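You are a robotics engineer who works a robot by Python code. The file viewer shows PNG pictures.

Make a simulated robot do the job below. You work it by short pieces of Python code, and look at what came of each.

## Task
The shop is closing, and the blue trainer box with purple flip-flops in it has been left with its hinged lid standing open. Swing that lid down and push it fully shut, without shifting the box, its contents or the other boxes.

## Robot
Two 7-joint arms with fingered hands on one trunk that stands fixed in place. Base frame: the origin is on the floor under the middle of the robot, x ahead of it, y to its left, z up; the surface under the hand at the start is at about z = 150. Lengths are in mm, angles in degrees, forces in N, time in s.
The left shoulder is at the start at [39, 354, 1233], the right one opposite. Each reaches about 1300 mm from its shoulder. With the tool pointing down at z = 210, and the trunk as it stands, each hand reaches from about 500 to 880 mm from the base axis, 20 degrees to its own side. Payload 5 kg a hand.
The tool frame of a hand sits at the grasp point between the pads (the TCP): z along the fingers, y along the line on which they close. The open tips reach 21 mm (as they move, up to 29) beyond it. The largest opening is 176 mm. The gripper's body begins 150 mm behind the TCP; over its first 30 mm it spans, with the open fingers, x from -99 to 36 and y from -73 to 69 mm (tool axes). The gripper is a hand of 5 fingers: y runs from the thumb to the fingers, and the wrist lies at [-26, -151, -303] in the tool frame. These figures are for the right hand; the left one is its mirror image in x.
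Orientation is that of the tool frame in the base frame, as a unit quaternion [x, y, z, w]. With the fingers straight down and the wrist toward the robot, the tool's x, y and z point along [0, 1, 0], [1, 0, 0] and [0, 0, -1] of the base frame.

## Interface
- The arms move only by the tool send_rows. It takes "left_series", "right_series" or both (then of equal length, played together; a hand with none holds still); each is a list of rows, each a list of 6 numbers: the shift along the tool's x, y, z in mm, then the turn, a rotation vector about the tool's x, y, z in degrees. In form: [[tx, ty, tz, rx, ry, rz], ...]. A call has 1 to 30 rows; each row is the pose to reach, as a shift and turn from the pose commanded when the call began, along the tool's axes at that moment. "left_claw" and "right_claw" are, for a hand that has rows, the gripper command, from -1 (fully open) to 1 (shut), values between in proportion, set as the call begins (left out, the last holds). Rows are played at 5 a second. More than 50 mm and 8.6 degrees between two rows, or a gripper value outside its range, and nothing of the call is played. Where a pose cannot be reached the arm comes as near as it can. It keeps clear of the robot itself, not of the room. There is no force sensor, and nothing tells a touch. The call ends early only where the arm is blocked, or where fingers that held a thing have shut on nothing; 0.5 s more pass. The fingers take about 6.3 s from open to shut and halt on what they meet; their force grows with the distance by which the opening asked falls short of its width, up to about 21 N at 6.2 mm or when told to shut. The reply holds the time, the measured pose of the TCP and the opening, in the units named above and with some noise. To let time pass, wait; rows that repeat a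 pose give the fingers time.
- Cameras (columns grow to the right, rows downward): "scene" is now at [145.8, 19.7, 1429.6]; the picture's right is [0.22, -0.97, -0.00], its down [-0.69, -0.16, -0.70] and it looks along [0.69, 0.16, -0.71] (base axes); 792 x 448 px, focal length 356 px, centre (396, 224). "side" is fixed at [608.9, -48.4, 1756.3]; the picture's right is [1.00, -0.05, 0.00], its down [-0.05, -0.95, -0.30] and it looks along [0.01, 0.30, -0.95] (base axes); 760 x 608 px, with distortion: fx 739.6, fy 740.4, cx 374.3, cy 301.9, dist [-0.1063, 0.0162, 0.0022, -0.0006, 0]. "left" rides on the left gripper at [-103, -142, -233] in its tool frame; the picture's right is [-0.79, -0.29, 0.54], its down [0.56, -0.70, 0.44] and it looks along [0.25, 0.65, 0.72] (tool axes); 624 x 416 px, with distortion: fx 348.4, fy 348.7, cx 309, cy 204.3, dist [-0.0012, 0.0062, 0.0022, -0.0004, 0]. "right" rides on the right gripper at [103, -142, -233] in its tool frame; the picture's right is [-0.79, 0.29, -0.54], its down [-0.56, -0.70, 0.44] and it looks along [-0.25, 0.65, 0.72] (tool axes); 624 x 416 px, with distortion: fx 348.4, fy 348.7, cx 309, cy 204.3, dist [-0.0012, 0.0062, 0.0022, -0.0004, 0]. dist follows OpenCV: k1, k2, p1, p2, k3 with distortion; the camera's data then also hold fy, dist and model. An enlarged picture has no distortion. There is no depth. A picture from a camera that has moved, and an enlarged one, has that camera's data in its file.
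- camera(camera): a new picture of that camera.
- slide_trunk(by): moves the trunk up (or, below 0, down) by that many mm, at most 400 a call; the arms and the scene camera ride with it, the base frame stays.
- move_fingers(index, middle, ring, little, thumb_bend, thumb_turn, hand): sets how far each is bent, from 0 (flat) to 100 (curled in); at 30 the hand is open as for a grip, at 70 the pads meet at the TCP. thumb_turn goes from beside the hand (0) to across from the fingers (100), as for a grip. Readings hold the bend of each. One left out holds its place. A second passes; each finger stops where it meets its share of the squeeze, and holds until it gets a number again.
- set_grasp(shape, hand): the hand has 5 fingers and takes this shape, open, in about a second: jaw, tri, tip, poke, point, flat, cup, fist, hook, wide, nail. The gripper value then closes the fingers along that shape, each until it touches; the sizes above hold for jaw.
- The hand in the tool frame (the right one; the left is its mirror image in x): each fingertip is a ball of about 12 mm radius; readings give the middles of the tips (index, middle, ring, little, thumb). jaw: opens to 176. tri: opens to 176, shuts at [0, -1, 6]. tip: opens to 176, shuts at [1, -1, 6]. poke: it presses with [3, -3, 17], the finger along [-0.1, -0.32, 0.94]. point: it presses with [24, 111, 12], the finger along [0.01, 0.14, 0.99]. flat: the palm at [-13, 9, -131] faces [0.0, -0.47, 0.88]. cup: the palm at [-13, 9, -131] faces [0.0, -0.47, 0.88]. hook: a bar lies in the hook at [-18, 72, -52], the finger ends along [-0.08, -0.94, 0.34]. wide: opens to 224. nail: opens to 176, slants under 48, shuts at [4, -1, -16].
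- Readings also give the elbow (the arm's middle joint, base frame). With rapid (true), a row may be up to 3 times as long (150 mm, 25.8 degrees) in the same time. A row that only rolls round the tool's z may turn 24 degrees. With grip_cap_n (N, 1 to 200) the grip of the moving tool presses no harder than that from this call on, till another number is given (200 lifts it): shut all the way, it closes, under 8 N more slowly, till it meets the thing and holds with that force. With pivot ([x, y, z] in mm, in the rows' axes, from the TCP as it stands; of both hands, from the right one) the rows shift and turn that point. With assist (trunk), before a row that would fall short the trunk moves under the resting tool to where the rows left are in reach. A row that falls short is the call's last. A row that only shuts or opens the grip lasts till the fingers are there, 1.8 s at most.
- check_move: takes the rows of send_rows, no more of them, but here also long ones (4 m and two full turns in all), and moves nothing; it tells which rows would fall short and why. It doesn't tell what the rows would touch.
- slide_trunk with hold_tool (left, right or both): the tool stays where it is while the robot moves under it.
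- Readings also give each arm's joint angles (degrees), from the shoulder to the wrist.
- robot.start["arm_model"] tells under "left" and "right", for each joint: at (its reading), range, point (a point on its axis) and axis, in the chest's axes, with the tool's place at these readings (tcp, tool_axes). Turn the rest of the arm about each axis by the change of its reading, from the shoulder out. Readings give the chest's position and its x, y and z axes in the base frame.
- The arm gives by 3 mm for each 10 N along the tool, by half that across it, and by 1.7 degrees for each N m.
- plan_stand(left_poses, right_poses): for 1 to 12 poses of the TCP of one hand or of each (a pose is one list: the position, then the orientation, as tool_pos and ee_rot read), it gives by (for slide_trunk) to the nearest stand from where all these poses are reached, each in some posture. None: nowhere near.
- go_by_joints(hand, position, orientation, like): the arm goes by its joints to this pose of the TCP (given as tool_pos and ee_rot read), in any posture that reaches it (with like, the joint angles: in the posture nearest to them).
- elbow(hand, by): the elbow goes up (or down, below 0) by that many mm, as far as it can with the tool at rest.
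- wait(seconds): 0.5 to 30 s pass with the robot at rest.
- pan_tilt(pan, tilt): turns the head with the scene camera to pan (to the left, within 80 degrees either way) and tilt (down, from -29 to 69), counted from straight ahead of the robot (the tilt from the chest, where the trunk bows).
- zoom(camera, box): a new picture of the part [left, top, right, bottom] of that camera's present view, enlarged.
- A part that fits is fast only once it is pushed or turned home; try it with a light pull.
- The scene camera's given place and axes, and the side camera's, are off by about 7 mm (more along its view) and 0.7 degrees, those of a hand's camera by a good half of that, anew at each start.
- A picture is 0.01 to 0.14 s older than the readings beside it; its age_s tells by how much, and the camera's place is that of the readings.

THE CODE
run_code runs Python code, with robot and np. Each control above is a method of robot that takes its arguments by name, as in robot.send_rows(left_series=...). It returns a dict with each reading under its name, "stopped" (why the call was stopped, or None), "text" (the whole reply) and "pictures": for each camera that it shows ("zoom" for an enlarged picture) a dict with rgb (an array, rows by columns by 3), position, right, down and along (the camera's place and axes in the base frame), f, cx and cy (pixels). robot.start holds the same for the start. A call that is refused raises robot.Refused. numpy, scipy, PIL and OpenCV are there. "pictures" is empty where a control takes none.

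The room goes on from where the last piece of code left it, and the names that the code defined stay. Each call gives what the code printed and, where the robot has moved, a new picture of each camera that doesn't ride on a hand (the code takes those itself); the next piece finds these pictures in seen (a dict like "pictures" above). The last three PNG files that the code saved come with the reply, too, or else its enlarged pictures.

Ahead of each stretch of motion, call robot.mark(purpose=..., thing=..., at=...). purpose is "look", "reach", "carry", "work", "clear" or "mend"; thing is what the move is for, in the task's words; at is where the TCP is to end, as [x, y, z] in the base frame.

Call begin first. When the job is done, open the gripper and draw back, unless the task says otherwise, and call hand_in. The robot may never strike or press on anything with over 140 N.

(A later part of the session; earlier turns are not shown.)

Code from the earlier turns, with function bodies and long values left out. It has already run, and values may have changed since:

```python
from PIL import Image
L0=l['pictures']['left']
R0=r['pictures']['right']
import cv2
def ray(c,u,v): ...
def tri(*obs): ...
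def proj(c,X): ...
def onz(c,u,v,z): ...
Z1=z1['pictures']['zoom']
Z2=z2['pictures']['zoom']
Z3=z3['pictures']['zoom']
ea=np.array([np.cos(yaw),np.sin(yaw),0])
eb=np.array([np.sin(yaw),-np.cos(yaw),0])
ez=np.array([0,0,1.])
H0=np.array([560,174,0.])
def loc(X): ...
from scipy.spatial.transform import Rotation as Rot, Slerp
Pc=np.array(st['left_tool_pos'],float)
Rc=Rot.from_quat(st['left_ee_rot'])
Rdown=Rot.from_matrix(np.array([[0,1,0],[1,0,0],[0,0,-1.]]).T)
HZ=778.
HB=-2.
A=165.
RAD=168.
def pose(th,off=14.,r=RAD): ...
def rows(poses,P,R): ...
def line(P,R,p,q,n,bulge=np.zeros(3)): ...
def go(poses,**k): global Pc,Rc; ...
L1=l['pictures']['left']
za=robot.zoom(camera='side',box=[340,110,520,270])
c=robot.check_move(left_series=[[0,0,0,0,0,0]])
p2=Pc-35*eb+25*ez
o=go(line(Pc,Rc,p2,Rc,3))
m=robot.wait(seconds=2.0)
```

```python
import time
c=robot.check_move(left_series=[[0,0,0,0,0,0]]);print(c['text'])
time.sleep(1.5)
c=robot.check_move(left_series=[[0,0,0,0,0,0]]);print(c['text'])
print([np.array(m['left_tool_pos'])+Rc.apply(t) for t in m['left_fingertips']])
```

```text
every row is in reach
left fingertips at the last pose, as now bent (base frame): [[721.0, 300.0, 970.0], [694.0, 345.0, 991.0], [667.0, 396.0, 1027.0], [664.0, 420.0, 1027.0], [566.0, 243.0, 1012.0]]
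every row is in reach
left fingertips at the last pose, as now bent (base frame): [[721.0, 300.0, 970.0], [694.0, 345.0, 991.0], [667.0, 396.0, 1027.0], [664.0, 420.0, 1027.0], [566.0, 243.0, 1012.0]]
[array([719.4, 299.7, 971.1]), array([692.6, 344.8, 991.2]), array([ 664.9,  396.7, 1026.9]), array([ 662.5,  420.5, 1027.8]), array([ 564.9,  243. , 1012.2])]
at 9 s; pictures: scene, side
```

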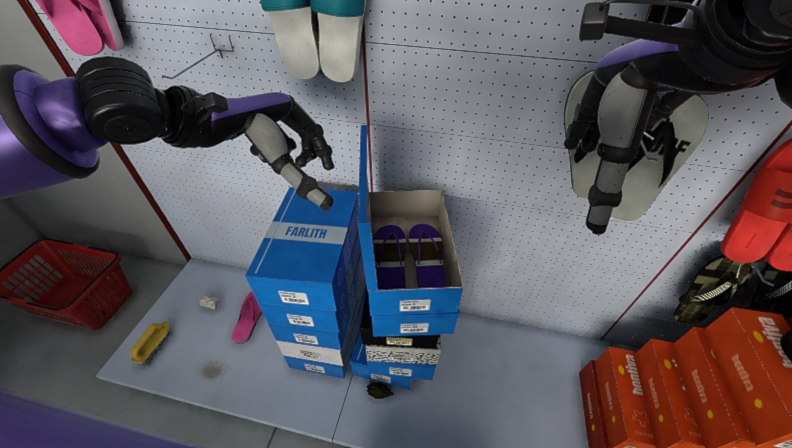

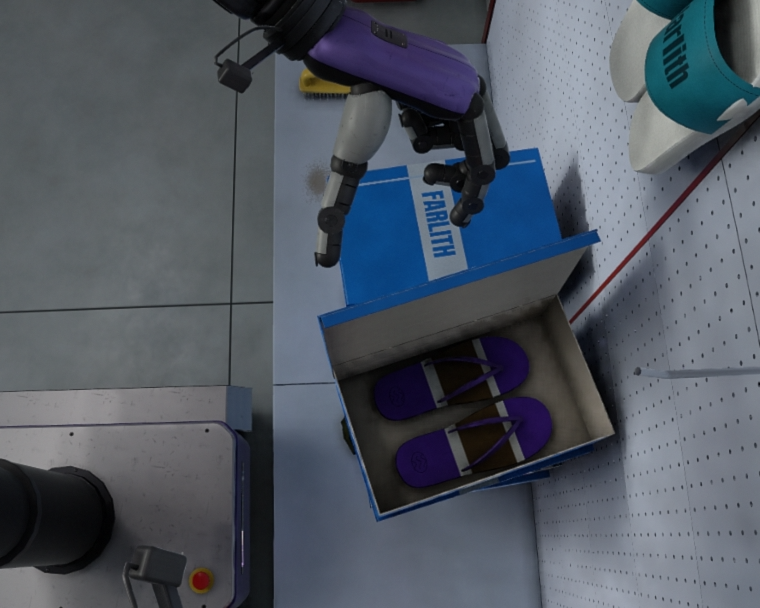

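```python
Pc=np.array([689.8,312.4,967.3]); Rc=Rot.from_quat([0.683,0.6835,-0.126,0.226])
tipc=np.array([-12.0,29.4,6.8])
Ryaw=Rot.from_rotvec([0,0,np.radians(-15)])
def pose(th,off=14.,r=RAD):
    t=np.radians(th)
    u=np.cos(t)*eb+np.sin(t)*ez; n=-np.sin(t)*eb+np.cos(t)*ez
    c=H0+A*ea+HB*eb+HZ*ez+r*u+off*n
    roll=30*np.clip((th-12)/88,0,1)
    R=Rot.from_rotvec(-ea*np.radians(roll))*Ryaw*Rdown
    return c-R.apply(tipc),R
pa,qa=pose(99)
sl=Slerp([0,1],Rot.concatenate([Rc,qa]))
path=[]
for t in (0.15,0.42,0.72,1.0):
    p=Pc+(pa-Pc)*t; p[2]=Pc[2]+(pa[2]-Pc[2])*(1-(1-t)**2)
    path.append((p,sl(t)))
path+=[pose(t) for t in (95,91,87,82,76,70,64,58,52,46,40,34,28,23,19,16,14)]
c=robot.check_move(left_series=rows(path+[pose(0),pose(-4)],Pc,Rc));print(c['text'])
if c['text'].startswith('every row'):
    robot.mark(purpose='work',thing='swing down the hinged lid of the blue trainer box',at=[float(x) for x in path[-1][0]])
    o=go(path)
    l=robot.camera(camera='left');L2=l['pictures']['left']
    r=robot.camera(camera='right');R2=r['pictures']['right']
    Image.fromarray(L2['rgb']).resize((1248,832),Image.LANCZOS).save('l2.png')
    Image.fromarray(R2['rgb']).resize((1248,832),Image.LANCZOS).save('r2.png')
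    zz=robot.zoom(camera='scene',box=[340,200,480,340]);Image.fromarray(zz['pictures']['zoom']['rgb']).save('s2.png')
```

```text
every row is in reach
left fingertips at the last pose, as now bent (base frame): [[767.0, 60.0, 779.0], [752.0, 93.0, 822.0], [740.0, 125.0, 882.0], [743.0, 145.0, 894.0], [603.0, 26.0, 809.0]]
None cmd [736.7  87.2 838.7] meas [738.7, 88.9, 838.9] [0.794, 0.607, -0.003, 0.004] [0.793, 0.609, -0.002, 0.006] [62.0, 62.0, 95.0, 96.0, 15.0, 31.0] [[-12.0, 29.4, 6.8], [18.9, 29.7, 6.0], [44.3, -13.4, -95.7], [64.6, -14.8, -108.2], [-160.1, -104.4, -83.6]]
at 14 s; pictures: scene, side, l2.png, r2.png, s2.png
```

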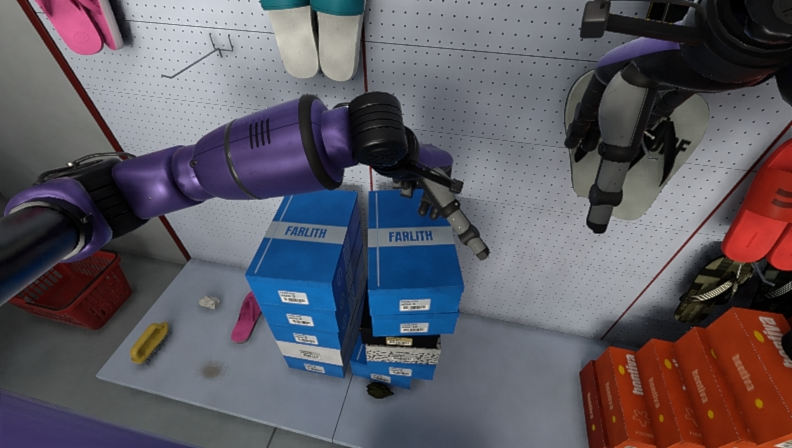

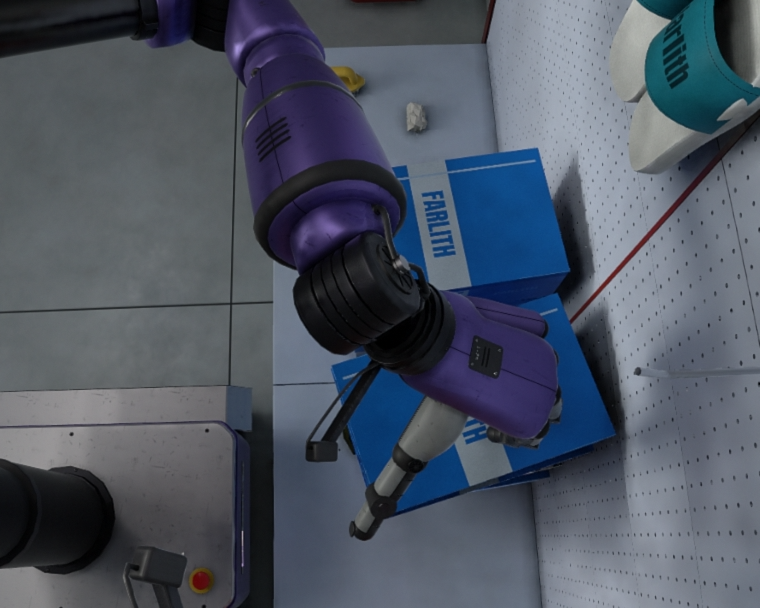

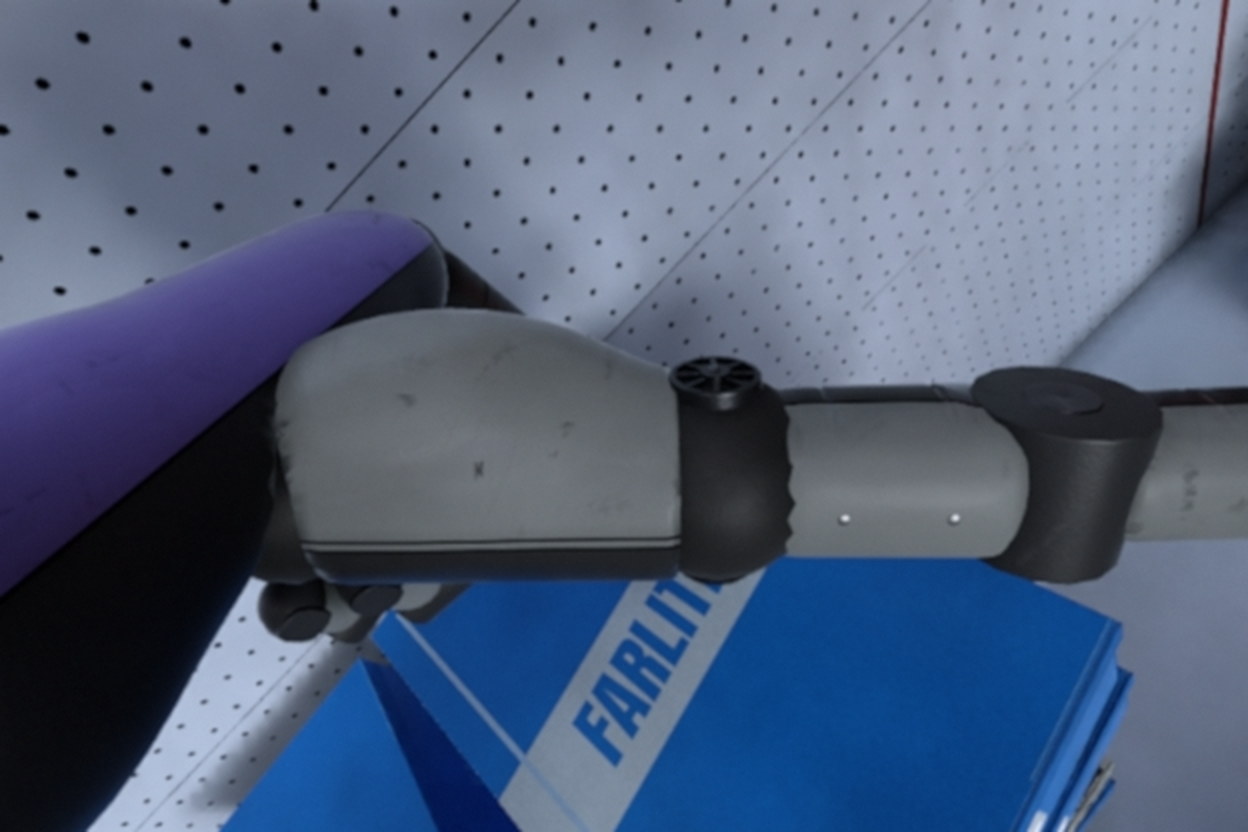

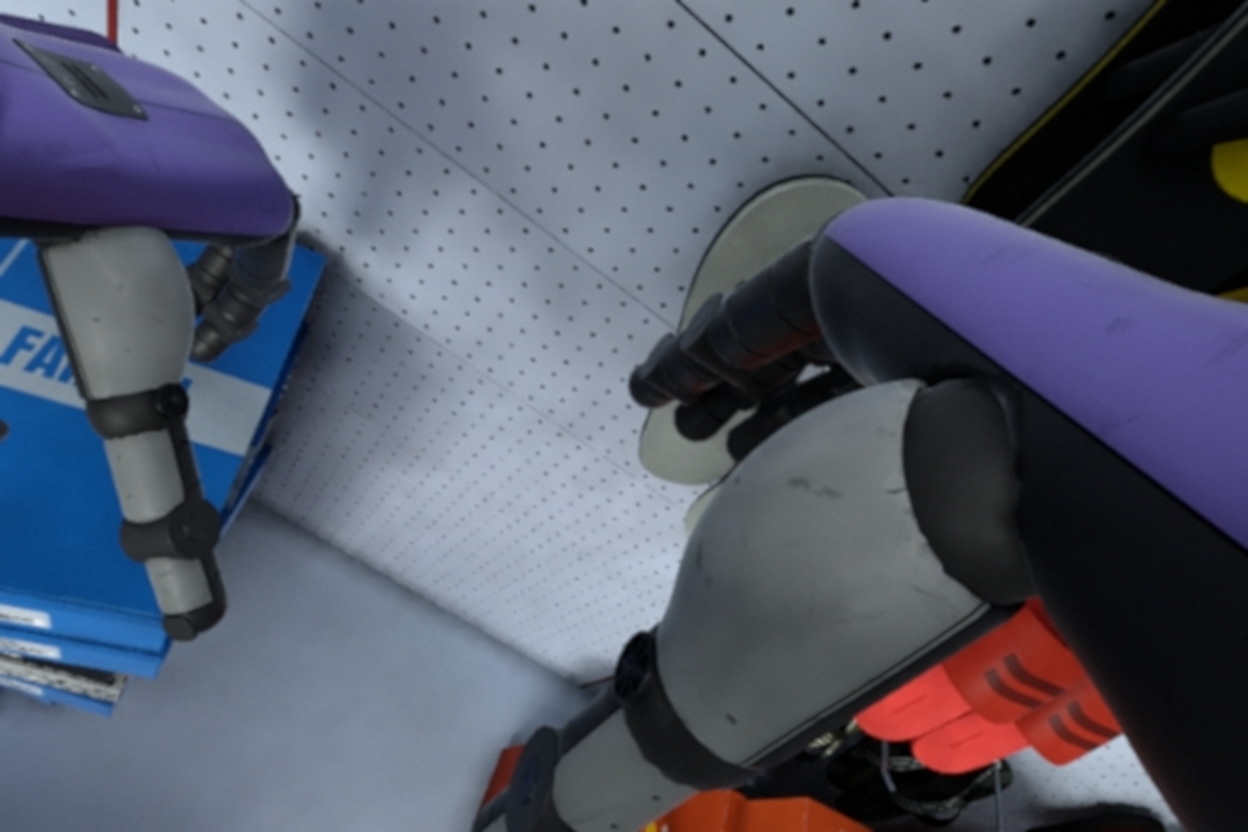

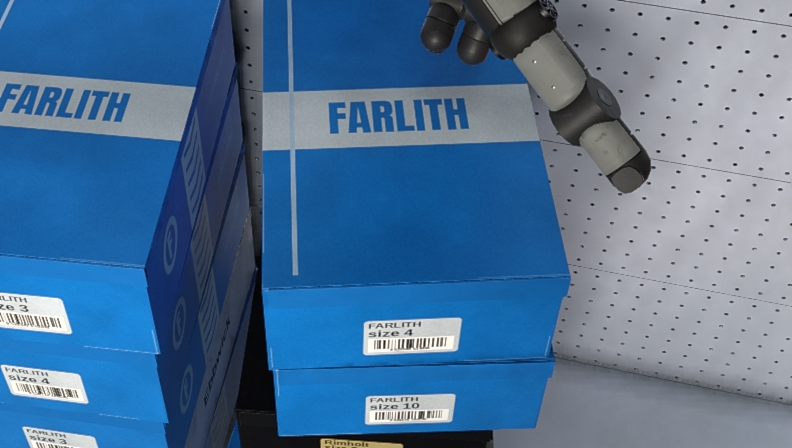

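```python
ZS=zz['pictures']['zoom']
Pm=np.array(o['left_tool_pos']);Rm=Rot.from_quat(o['left_ee_rot'])
tips=[Pm+Rm.apply(t) for t in o['left_fingertips']]
print(tips,[loc(t) for t in tips])
print('proj scene',proj(ZS,np.array(tips)));print('proj right',2*proj(R2,np.array(tips)));print('proj side',proj(seen['side'],np.array(tips)))
print('near right',tri((ZS,569,276),(L2,1122/2-.25,622/2-.25),(Z2,216,559)))
print('far right',tri((L1,819/2-.25,401/2-.25),(R0,323/2-.25,260/2-.25)),tri((L1,819/2-.25,401/2-.25),(R0,323/2-.25,260/2-.25),(L0,913/2-.25,277/2-.25),(Z2,633,413),(Z1,456,149)))
print('far left',tri((L2,370/2,635/2),(R0,60/2,150/2),(Z2,529,168)))
zc=robot.zoom(camera='scene',box=[355,262,485,336])
zd=robot.zoom(camera='right',box=[60,110,200,260])
```

```text
[array([763.9,  69.5, 832.3]), array([772.3,  99.3, 832.8]), array([737.4, 136.1, 934.1]), array([741.4, 156.2, 946.4]), array([596. , -37.4, 923.8])] [array([167.2, 156.6, 832.3]), array([183.5, 130.3, 832.8]), array([160.1,  85.3, 934.1]), array([169.4,  67.1, 946.4]), array([-23.7, 213.1, 923.8])]
proj scene [[473.6  55.8]
 [436.5  41.8]
 [381.8 -40. ]
 [354.3 -61.9]
 [624.9 168.4]]
proj right [[199.9 346. ]
 [167.8 313.1]
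 [ 72.3 212.1]
 [ 39.8 169.3]
 [193.9 601. ]]
proj side [[493.7 428.9]
 [498.3 404.8]
 [479.1 359.4]
 [482.5 339.5]
 [361.9 523.4]]
near right (array([617. , -24.5, 781. ]), [2.5, 1.5, 4.0])
far right (array([940.4,  68.1, 767.7]), [0.9, 0.9]) (array([938.3,  68.3, 769.7]), [1.1, 1.3, 6.6, 5.5, 6.0])
far left (array([877.1, 261.1, 779.5]), [4.6, 1.8, 4.1])
at 14 s; pictures: 036_zoom.png, 037_zoom.png
```

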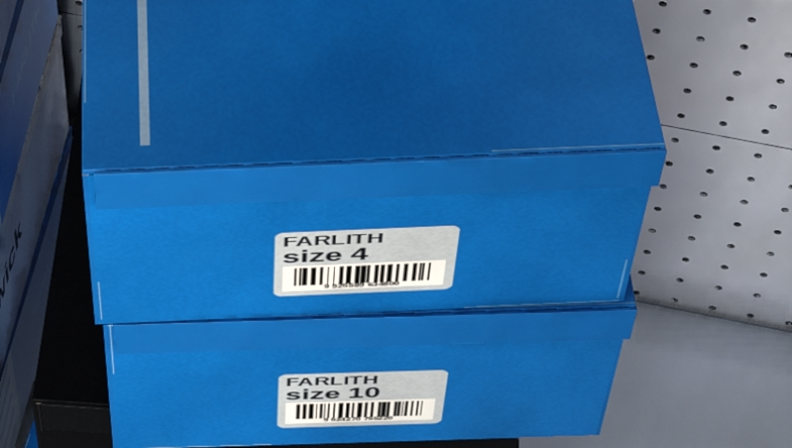

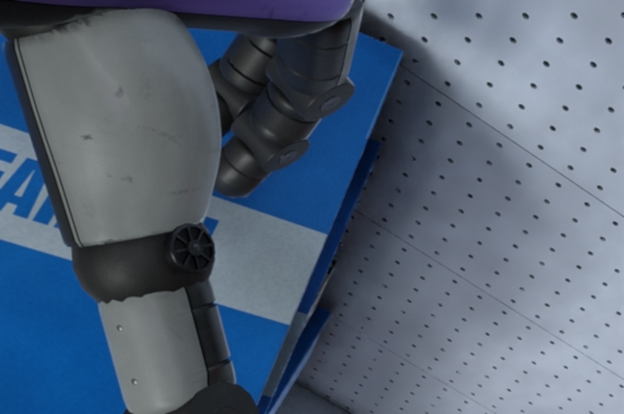

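```python
ZD=zd['pictures']['zoom']
T,e=tri((ZS,472,50),(ZD,235,176));print('tip',T,e,tips[0])
for a,b in (((527,84),(326,234)),((540,140),(298,310))):
    X,e=tri((ZS,*a),(ZD,*b));print(X,e,'corrected',X-T+tips[0])
```

```text
tip [764.3  68.7 835.6] [3.0, 3.0] [763.9  69.5 832.3]
[791.4  25.6 783. ] [2.2, 2.2] corrected [791.   26.4 779.6]
[749.5  10.5 767.6] [0.2, 0.2] corrected [749.1  11.3 764.3]
at 14 s; pictures: none, as the robot has not moved
```

```python
Pc=Pm.copy()
P0=Pc.copy()
robot.mark(purpose='work',thing='push the lid of the blue trainer box fully shut',at=[float(x) for x in P0+6*eb-49*ez])
def give(o):
    Pm=np.array(o['left_tool_pos']);Rm=Rot.from_quat(o['left_ee_rot'])
    zt=(Pm+Rm.apply(o['left_fingertips'][0]))[2]; zc=(Pc+Rc.apply(tipc))[2]
    print('tip z',round(zt,1),'asked',round(zc,1),'give',round(zt-zc,1),'arm',round(Pm[2]-Pc[2],1));return zt-zc
o=go([(P0+6*eb*min(1,d/34)-d*ez,Rc) for d in (6,16,26,34,39,42,44)])
g=give(o)
for i in range(4):
    if g>1.8 or o['stopped']: break
    o=go([(Pc-3*ez,Rc)]);g=give(o)
ze=robot.zoom(camera='scene',box=[355,262,485,336])
zf=robot.zoom(camera='scene',box=[380,190,490,270])
```

```text
None cmd [740.4  83.1 794.9] meas [740.0, 79.8, 798.8] [0.795, 0.606, -0.001, 0.012] [0.793, 0.609, -0.002, 0.006] [62.0, 62.0, 95.0, 96.0, 23.0, 12.0] [[-10.3, 28.6, 6.7], [18.9, 29.7, 6.0], [44.3, -13.4, -95.7], [64.6, -14.8, -108.2], [-182.2, -81.9, -121.1]]
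tip z 792.8 asked 788.4 give 4.4 arm 3.9
at 16 s; pictures: scene, side, 039_zoom.png, 040_zoom.png
```

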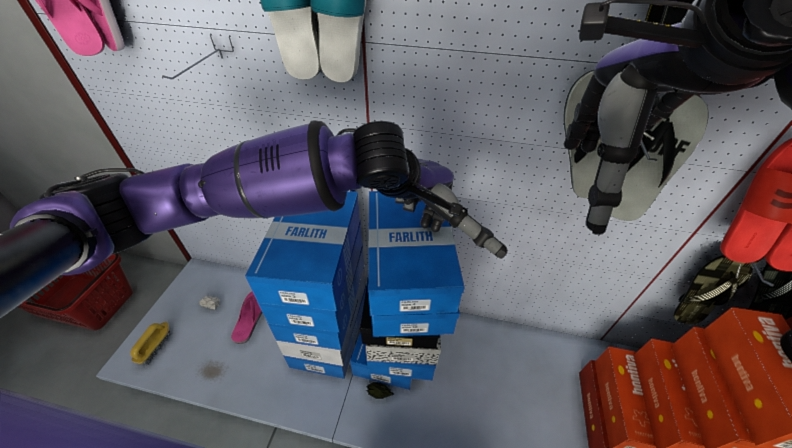

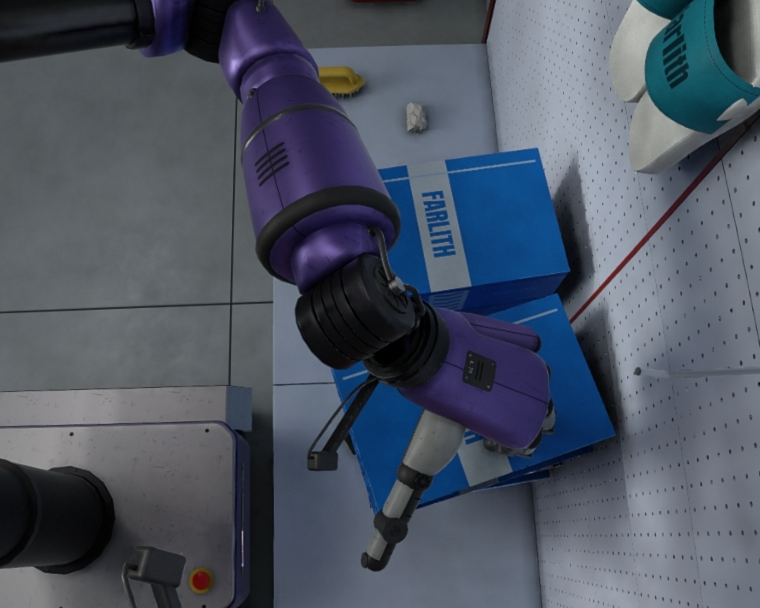

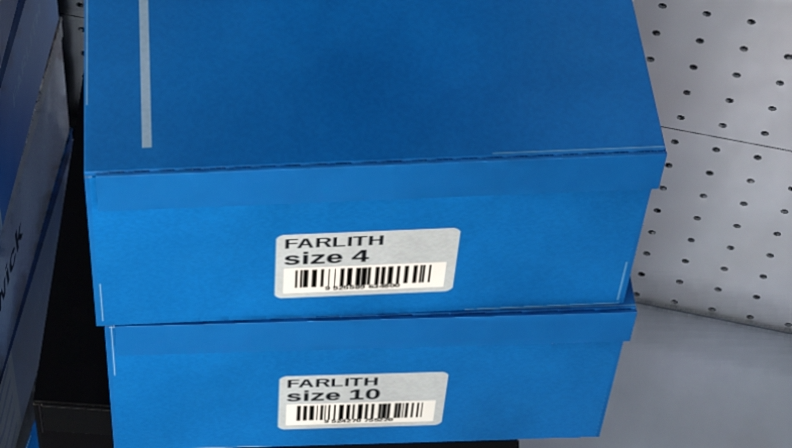

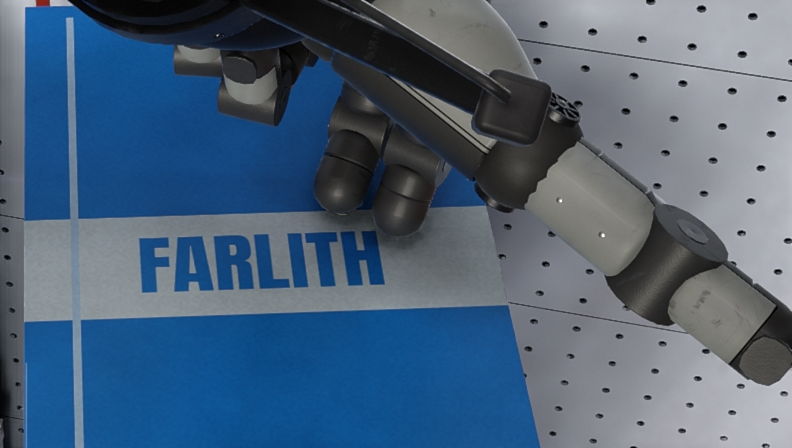

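```python
zg=robot.zoom(camera='scene',box=[340,200,480,340])['pictures']['zoom']
a=Z3['rgb'];b=zg['rgb']
ga=cv2.cvtColor(a[312:432,350:475],cv2.COLOR_RGB2GRAY).astype(np.float32);gb=cv2.cvtColor(b[312:432,350:475],cv2.COLOR_RGB2GRAY).astype(np.float32)
sh,_=cv2.phaseCorrelate(ga,gb);print(sh)
b2=cv2.warpAffine(b,np.float32([[1,0,-sh[0]],[0,1,-sh[1]]]),(792,448))
im=np.vstack([a[255:380,245:585],b2[255:380,245:585]])
Image.fromarray(im).resize((1360,1000),Image.LANCZOS).save('cmp.png')
```

```text
(0.7637907061111662, 0.6294510817023351)
at 16 s; pictures: cmp.png
```

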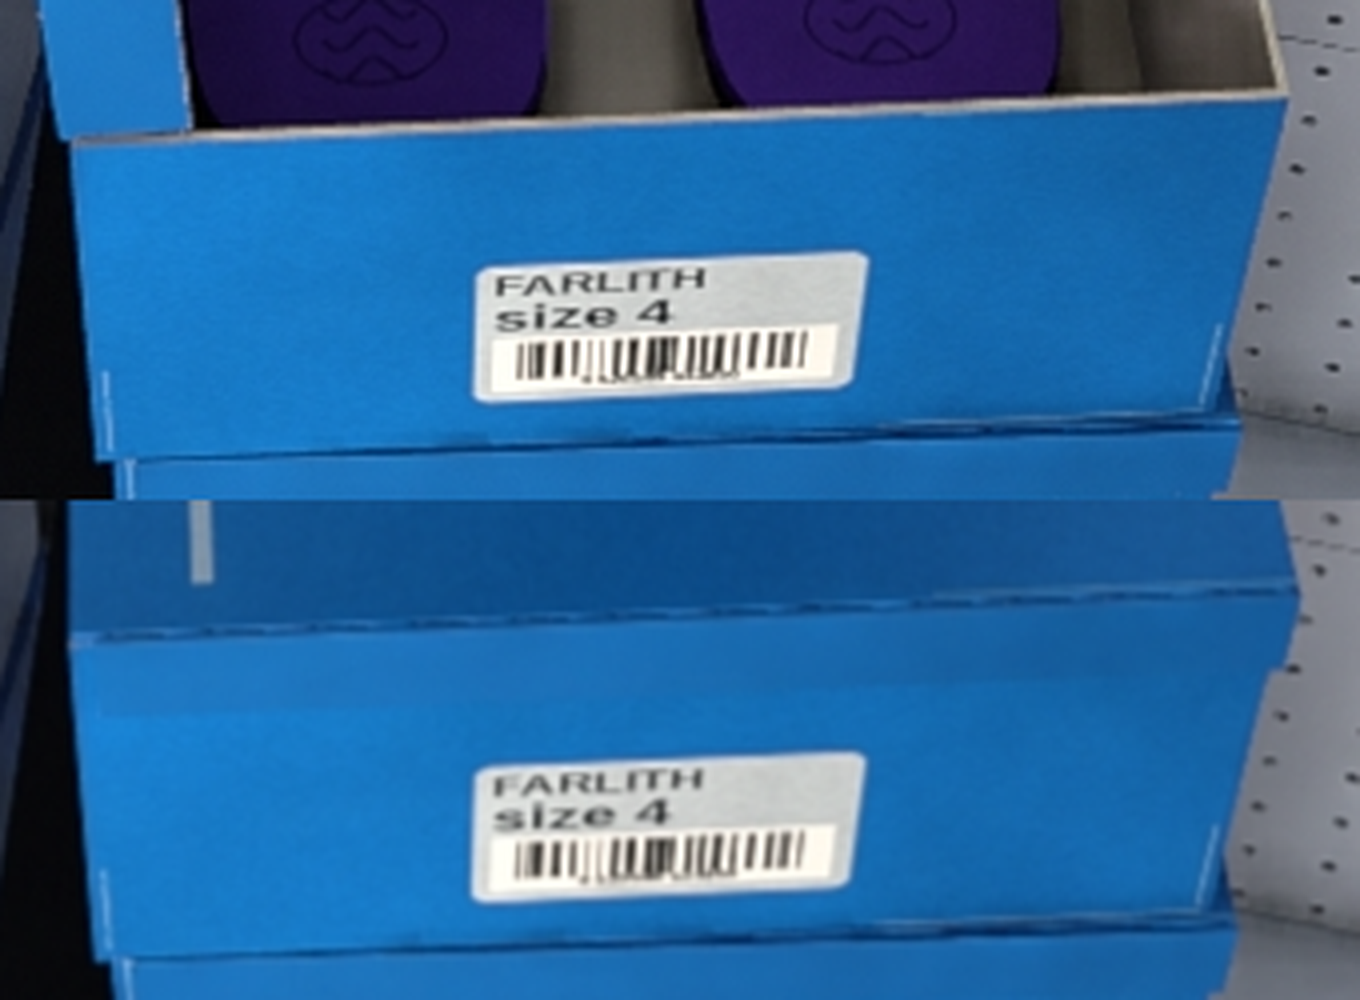

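```python
pe=np.array([620.,270.,1010.])
B0,B1,B2=Pc.copy(),Pc+np.array([0,5,120.]),pe
path=[]
n=12
for i in range(1,n+1):
    t=i/n;t=t*t*(3-2*t)
    path.append(((1-t)**2*B0+2*t*(1-t)*B1+t*t*B2,Rc))
c=robot.check_move(left_series=rows(path,Pc,Rc));print(c['text'])
if c['text'].startswith('every row'):
    robot.mark(purpose='clear',thing='shut lid of the blue trainer box',at=[float(x) for x in pe])
    o=go(path)
    s=robot.set_grasp(shape='jaw',hand='left');print(s['text'])
```

```text
every row is in reach
left fingertips at the last pose, as now bent (base frame): [[645.0, 251.0, 1002.0], [653.0, 279.0, 1003.0], [618.0, 315.0, 1105.0], [621.0, 336.0, 1116.0], [493.0, 115.0, 1131.0]]
None cmd [ 620.  270. 1010.] meas [619.5, 268.7, 1010.4] [0.794, 0.608, -0.003, 0.009] [0.793, 0.609, -0.002, 0.006] [62.0, 62.0, 95.0, 96.0, 15.0, 10.0] [[-10.3, 30.8, 7.2], [19.7, 30.0, 6.4], [44.3, -13.4, -95.7], [64.6, -14.8, -108.2], [-184.3, -80.9, -127.0]]
time: 19.9
left_tool_pos: [619.4, 268.6, 1009.9]
left_ee_rot: [0.796, 0.605, -0.001, 0.007]
left_grip_width: 172.8
left_shape: jaw
left_bend: [32.0, 32.0, 37.0, 40.0, 31.0, 96.0]
left_fingertips: [[-10.2, 95.4, 7.3], [19.3, 95.4, 7.9], [47.8, 86.3, 2.8], [76.9, 83.1, -25.2], [-3.0, -101.5, 4.0]]
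left_joint angles: [73.5, 55.1, -53.3, 135.9, 62.5, -91.3, 55.7]
left_elbow: [334.8, 749.5, 1143.9]
right_tool_pos: [642.2, -166.6, 1086.0]
right_ee_rot: [0.707, 0.707, -0.001, 0.001]
right_grip_width: 175.4
right_shape: jaw
right_bend: [30.0, 30.0, 30.0, 30.0, 30.0, 97.0]
right_fingertips: [[10.5, 100.5, 6.6], [-19.1, 99.6, 7.7], [-47.4, 101.2, -0.3], [-75.2, 98.2, -31.5], [-0.1, -100.5, 4.1]]
right_joint angles: [82.0, 31.4, -53.6, 127.7, 57.4, -116.6, 74.5]
right_elbow: [476.5, -588.9, 1161.9]
trunk travel left (down, up): [-392.0, 409.0]
chest position: [37.1, 1.2, 1233.2]
chest axes: [[0.996, -0.0001, -0.089], [0.0, 1.0, -0.0001], [0.089, 0.0001, 0.996]]
head pan, tilt: [13.0, 44.4]
at 20 s; pictures: scene, side
```

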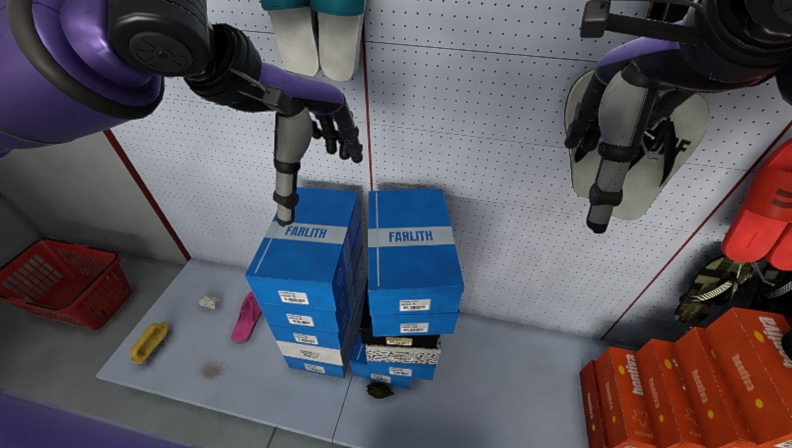

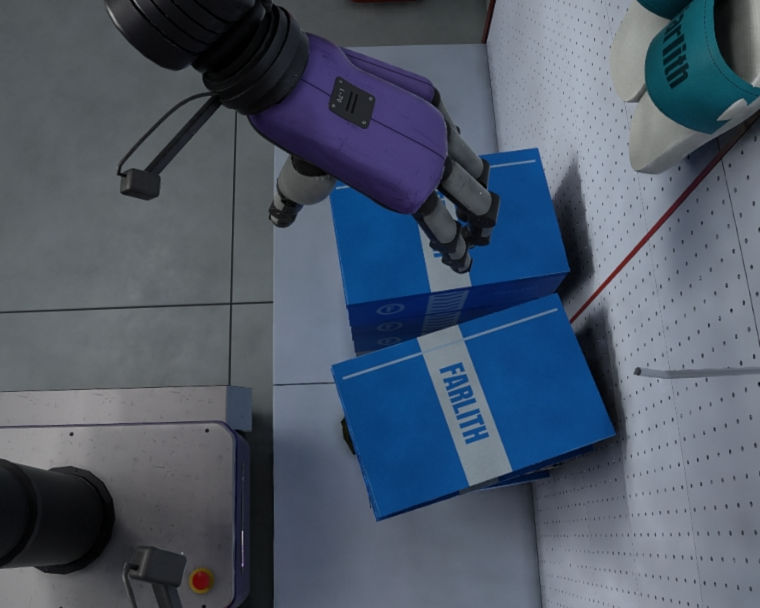

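```python
zh=robot.zoom(camera='scene',box=[355,262,485,336])
zi=robot.zoom(camera='side',box=[290,200,650,540])
```

```text
at 23 s; pictures: 047_zoom.png, 048_zoom.png
```

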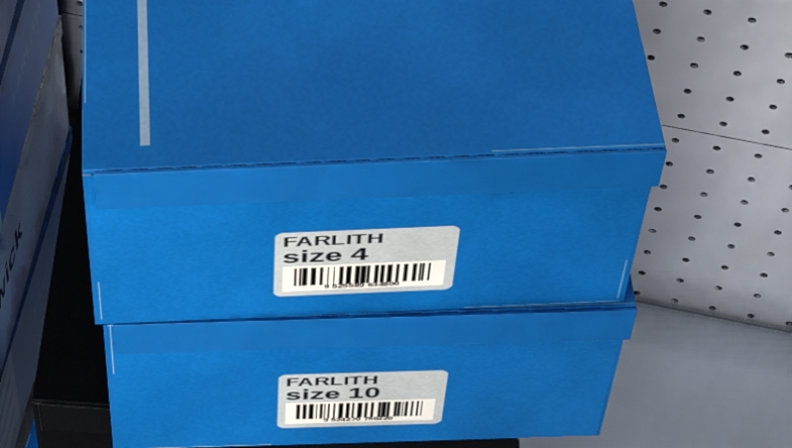

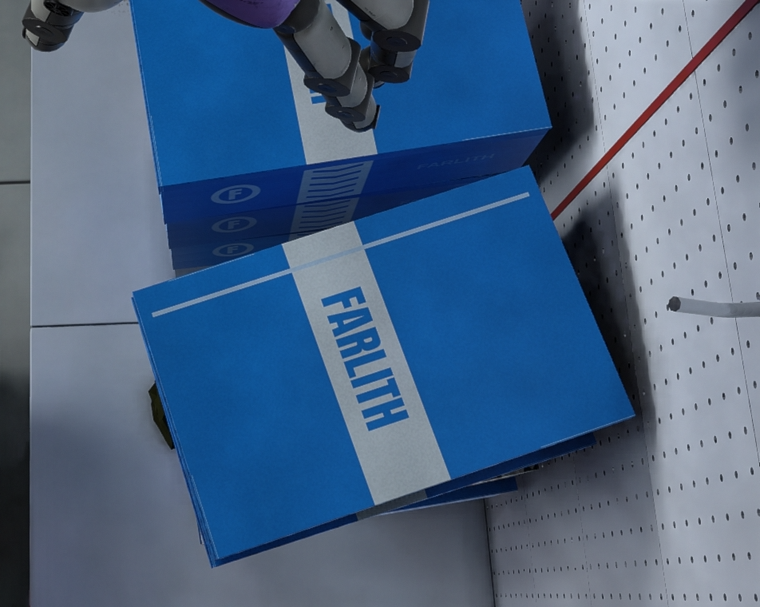

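Request:
hand_in()

```text
Handed in.
```

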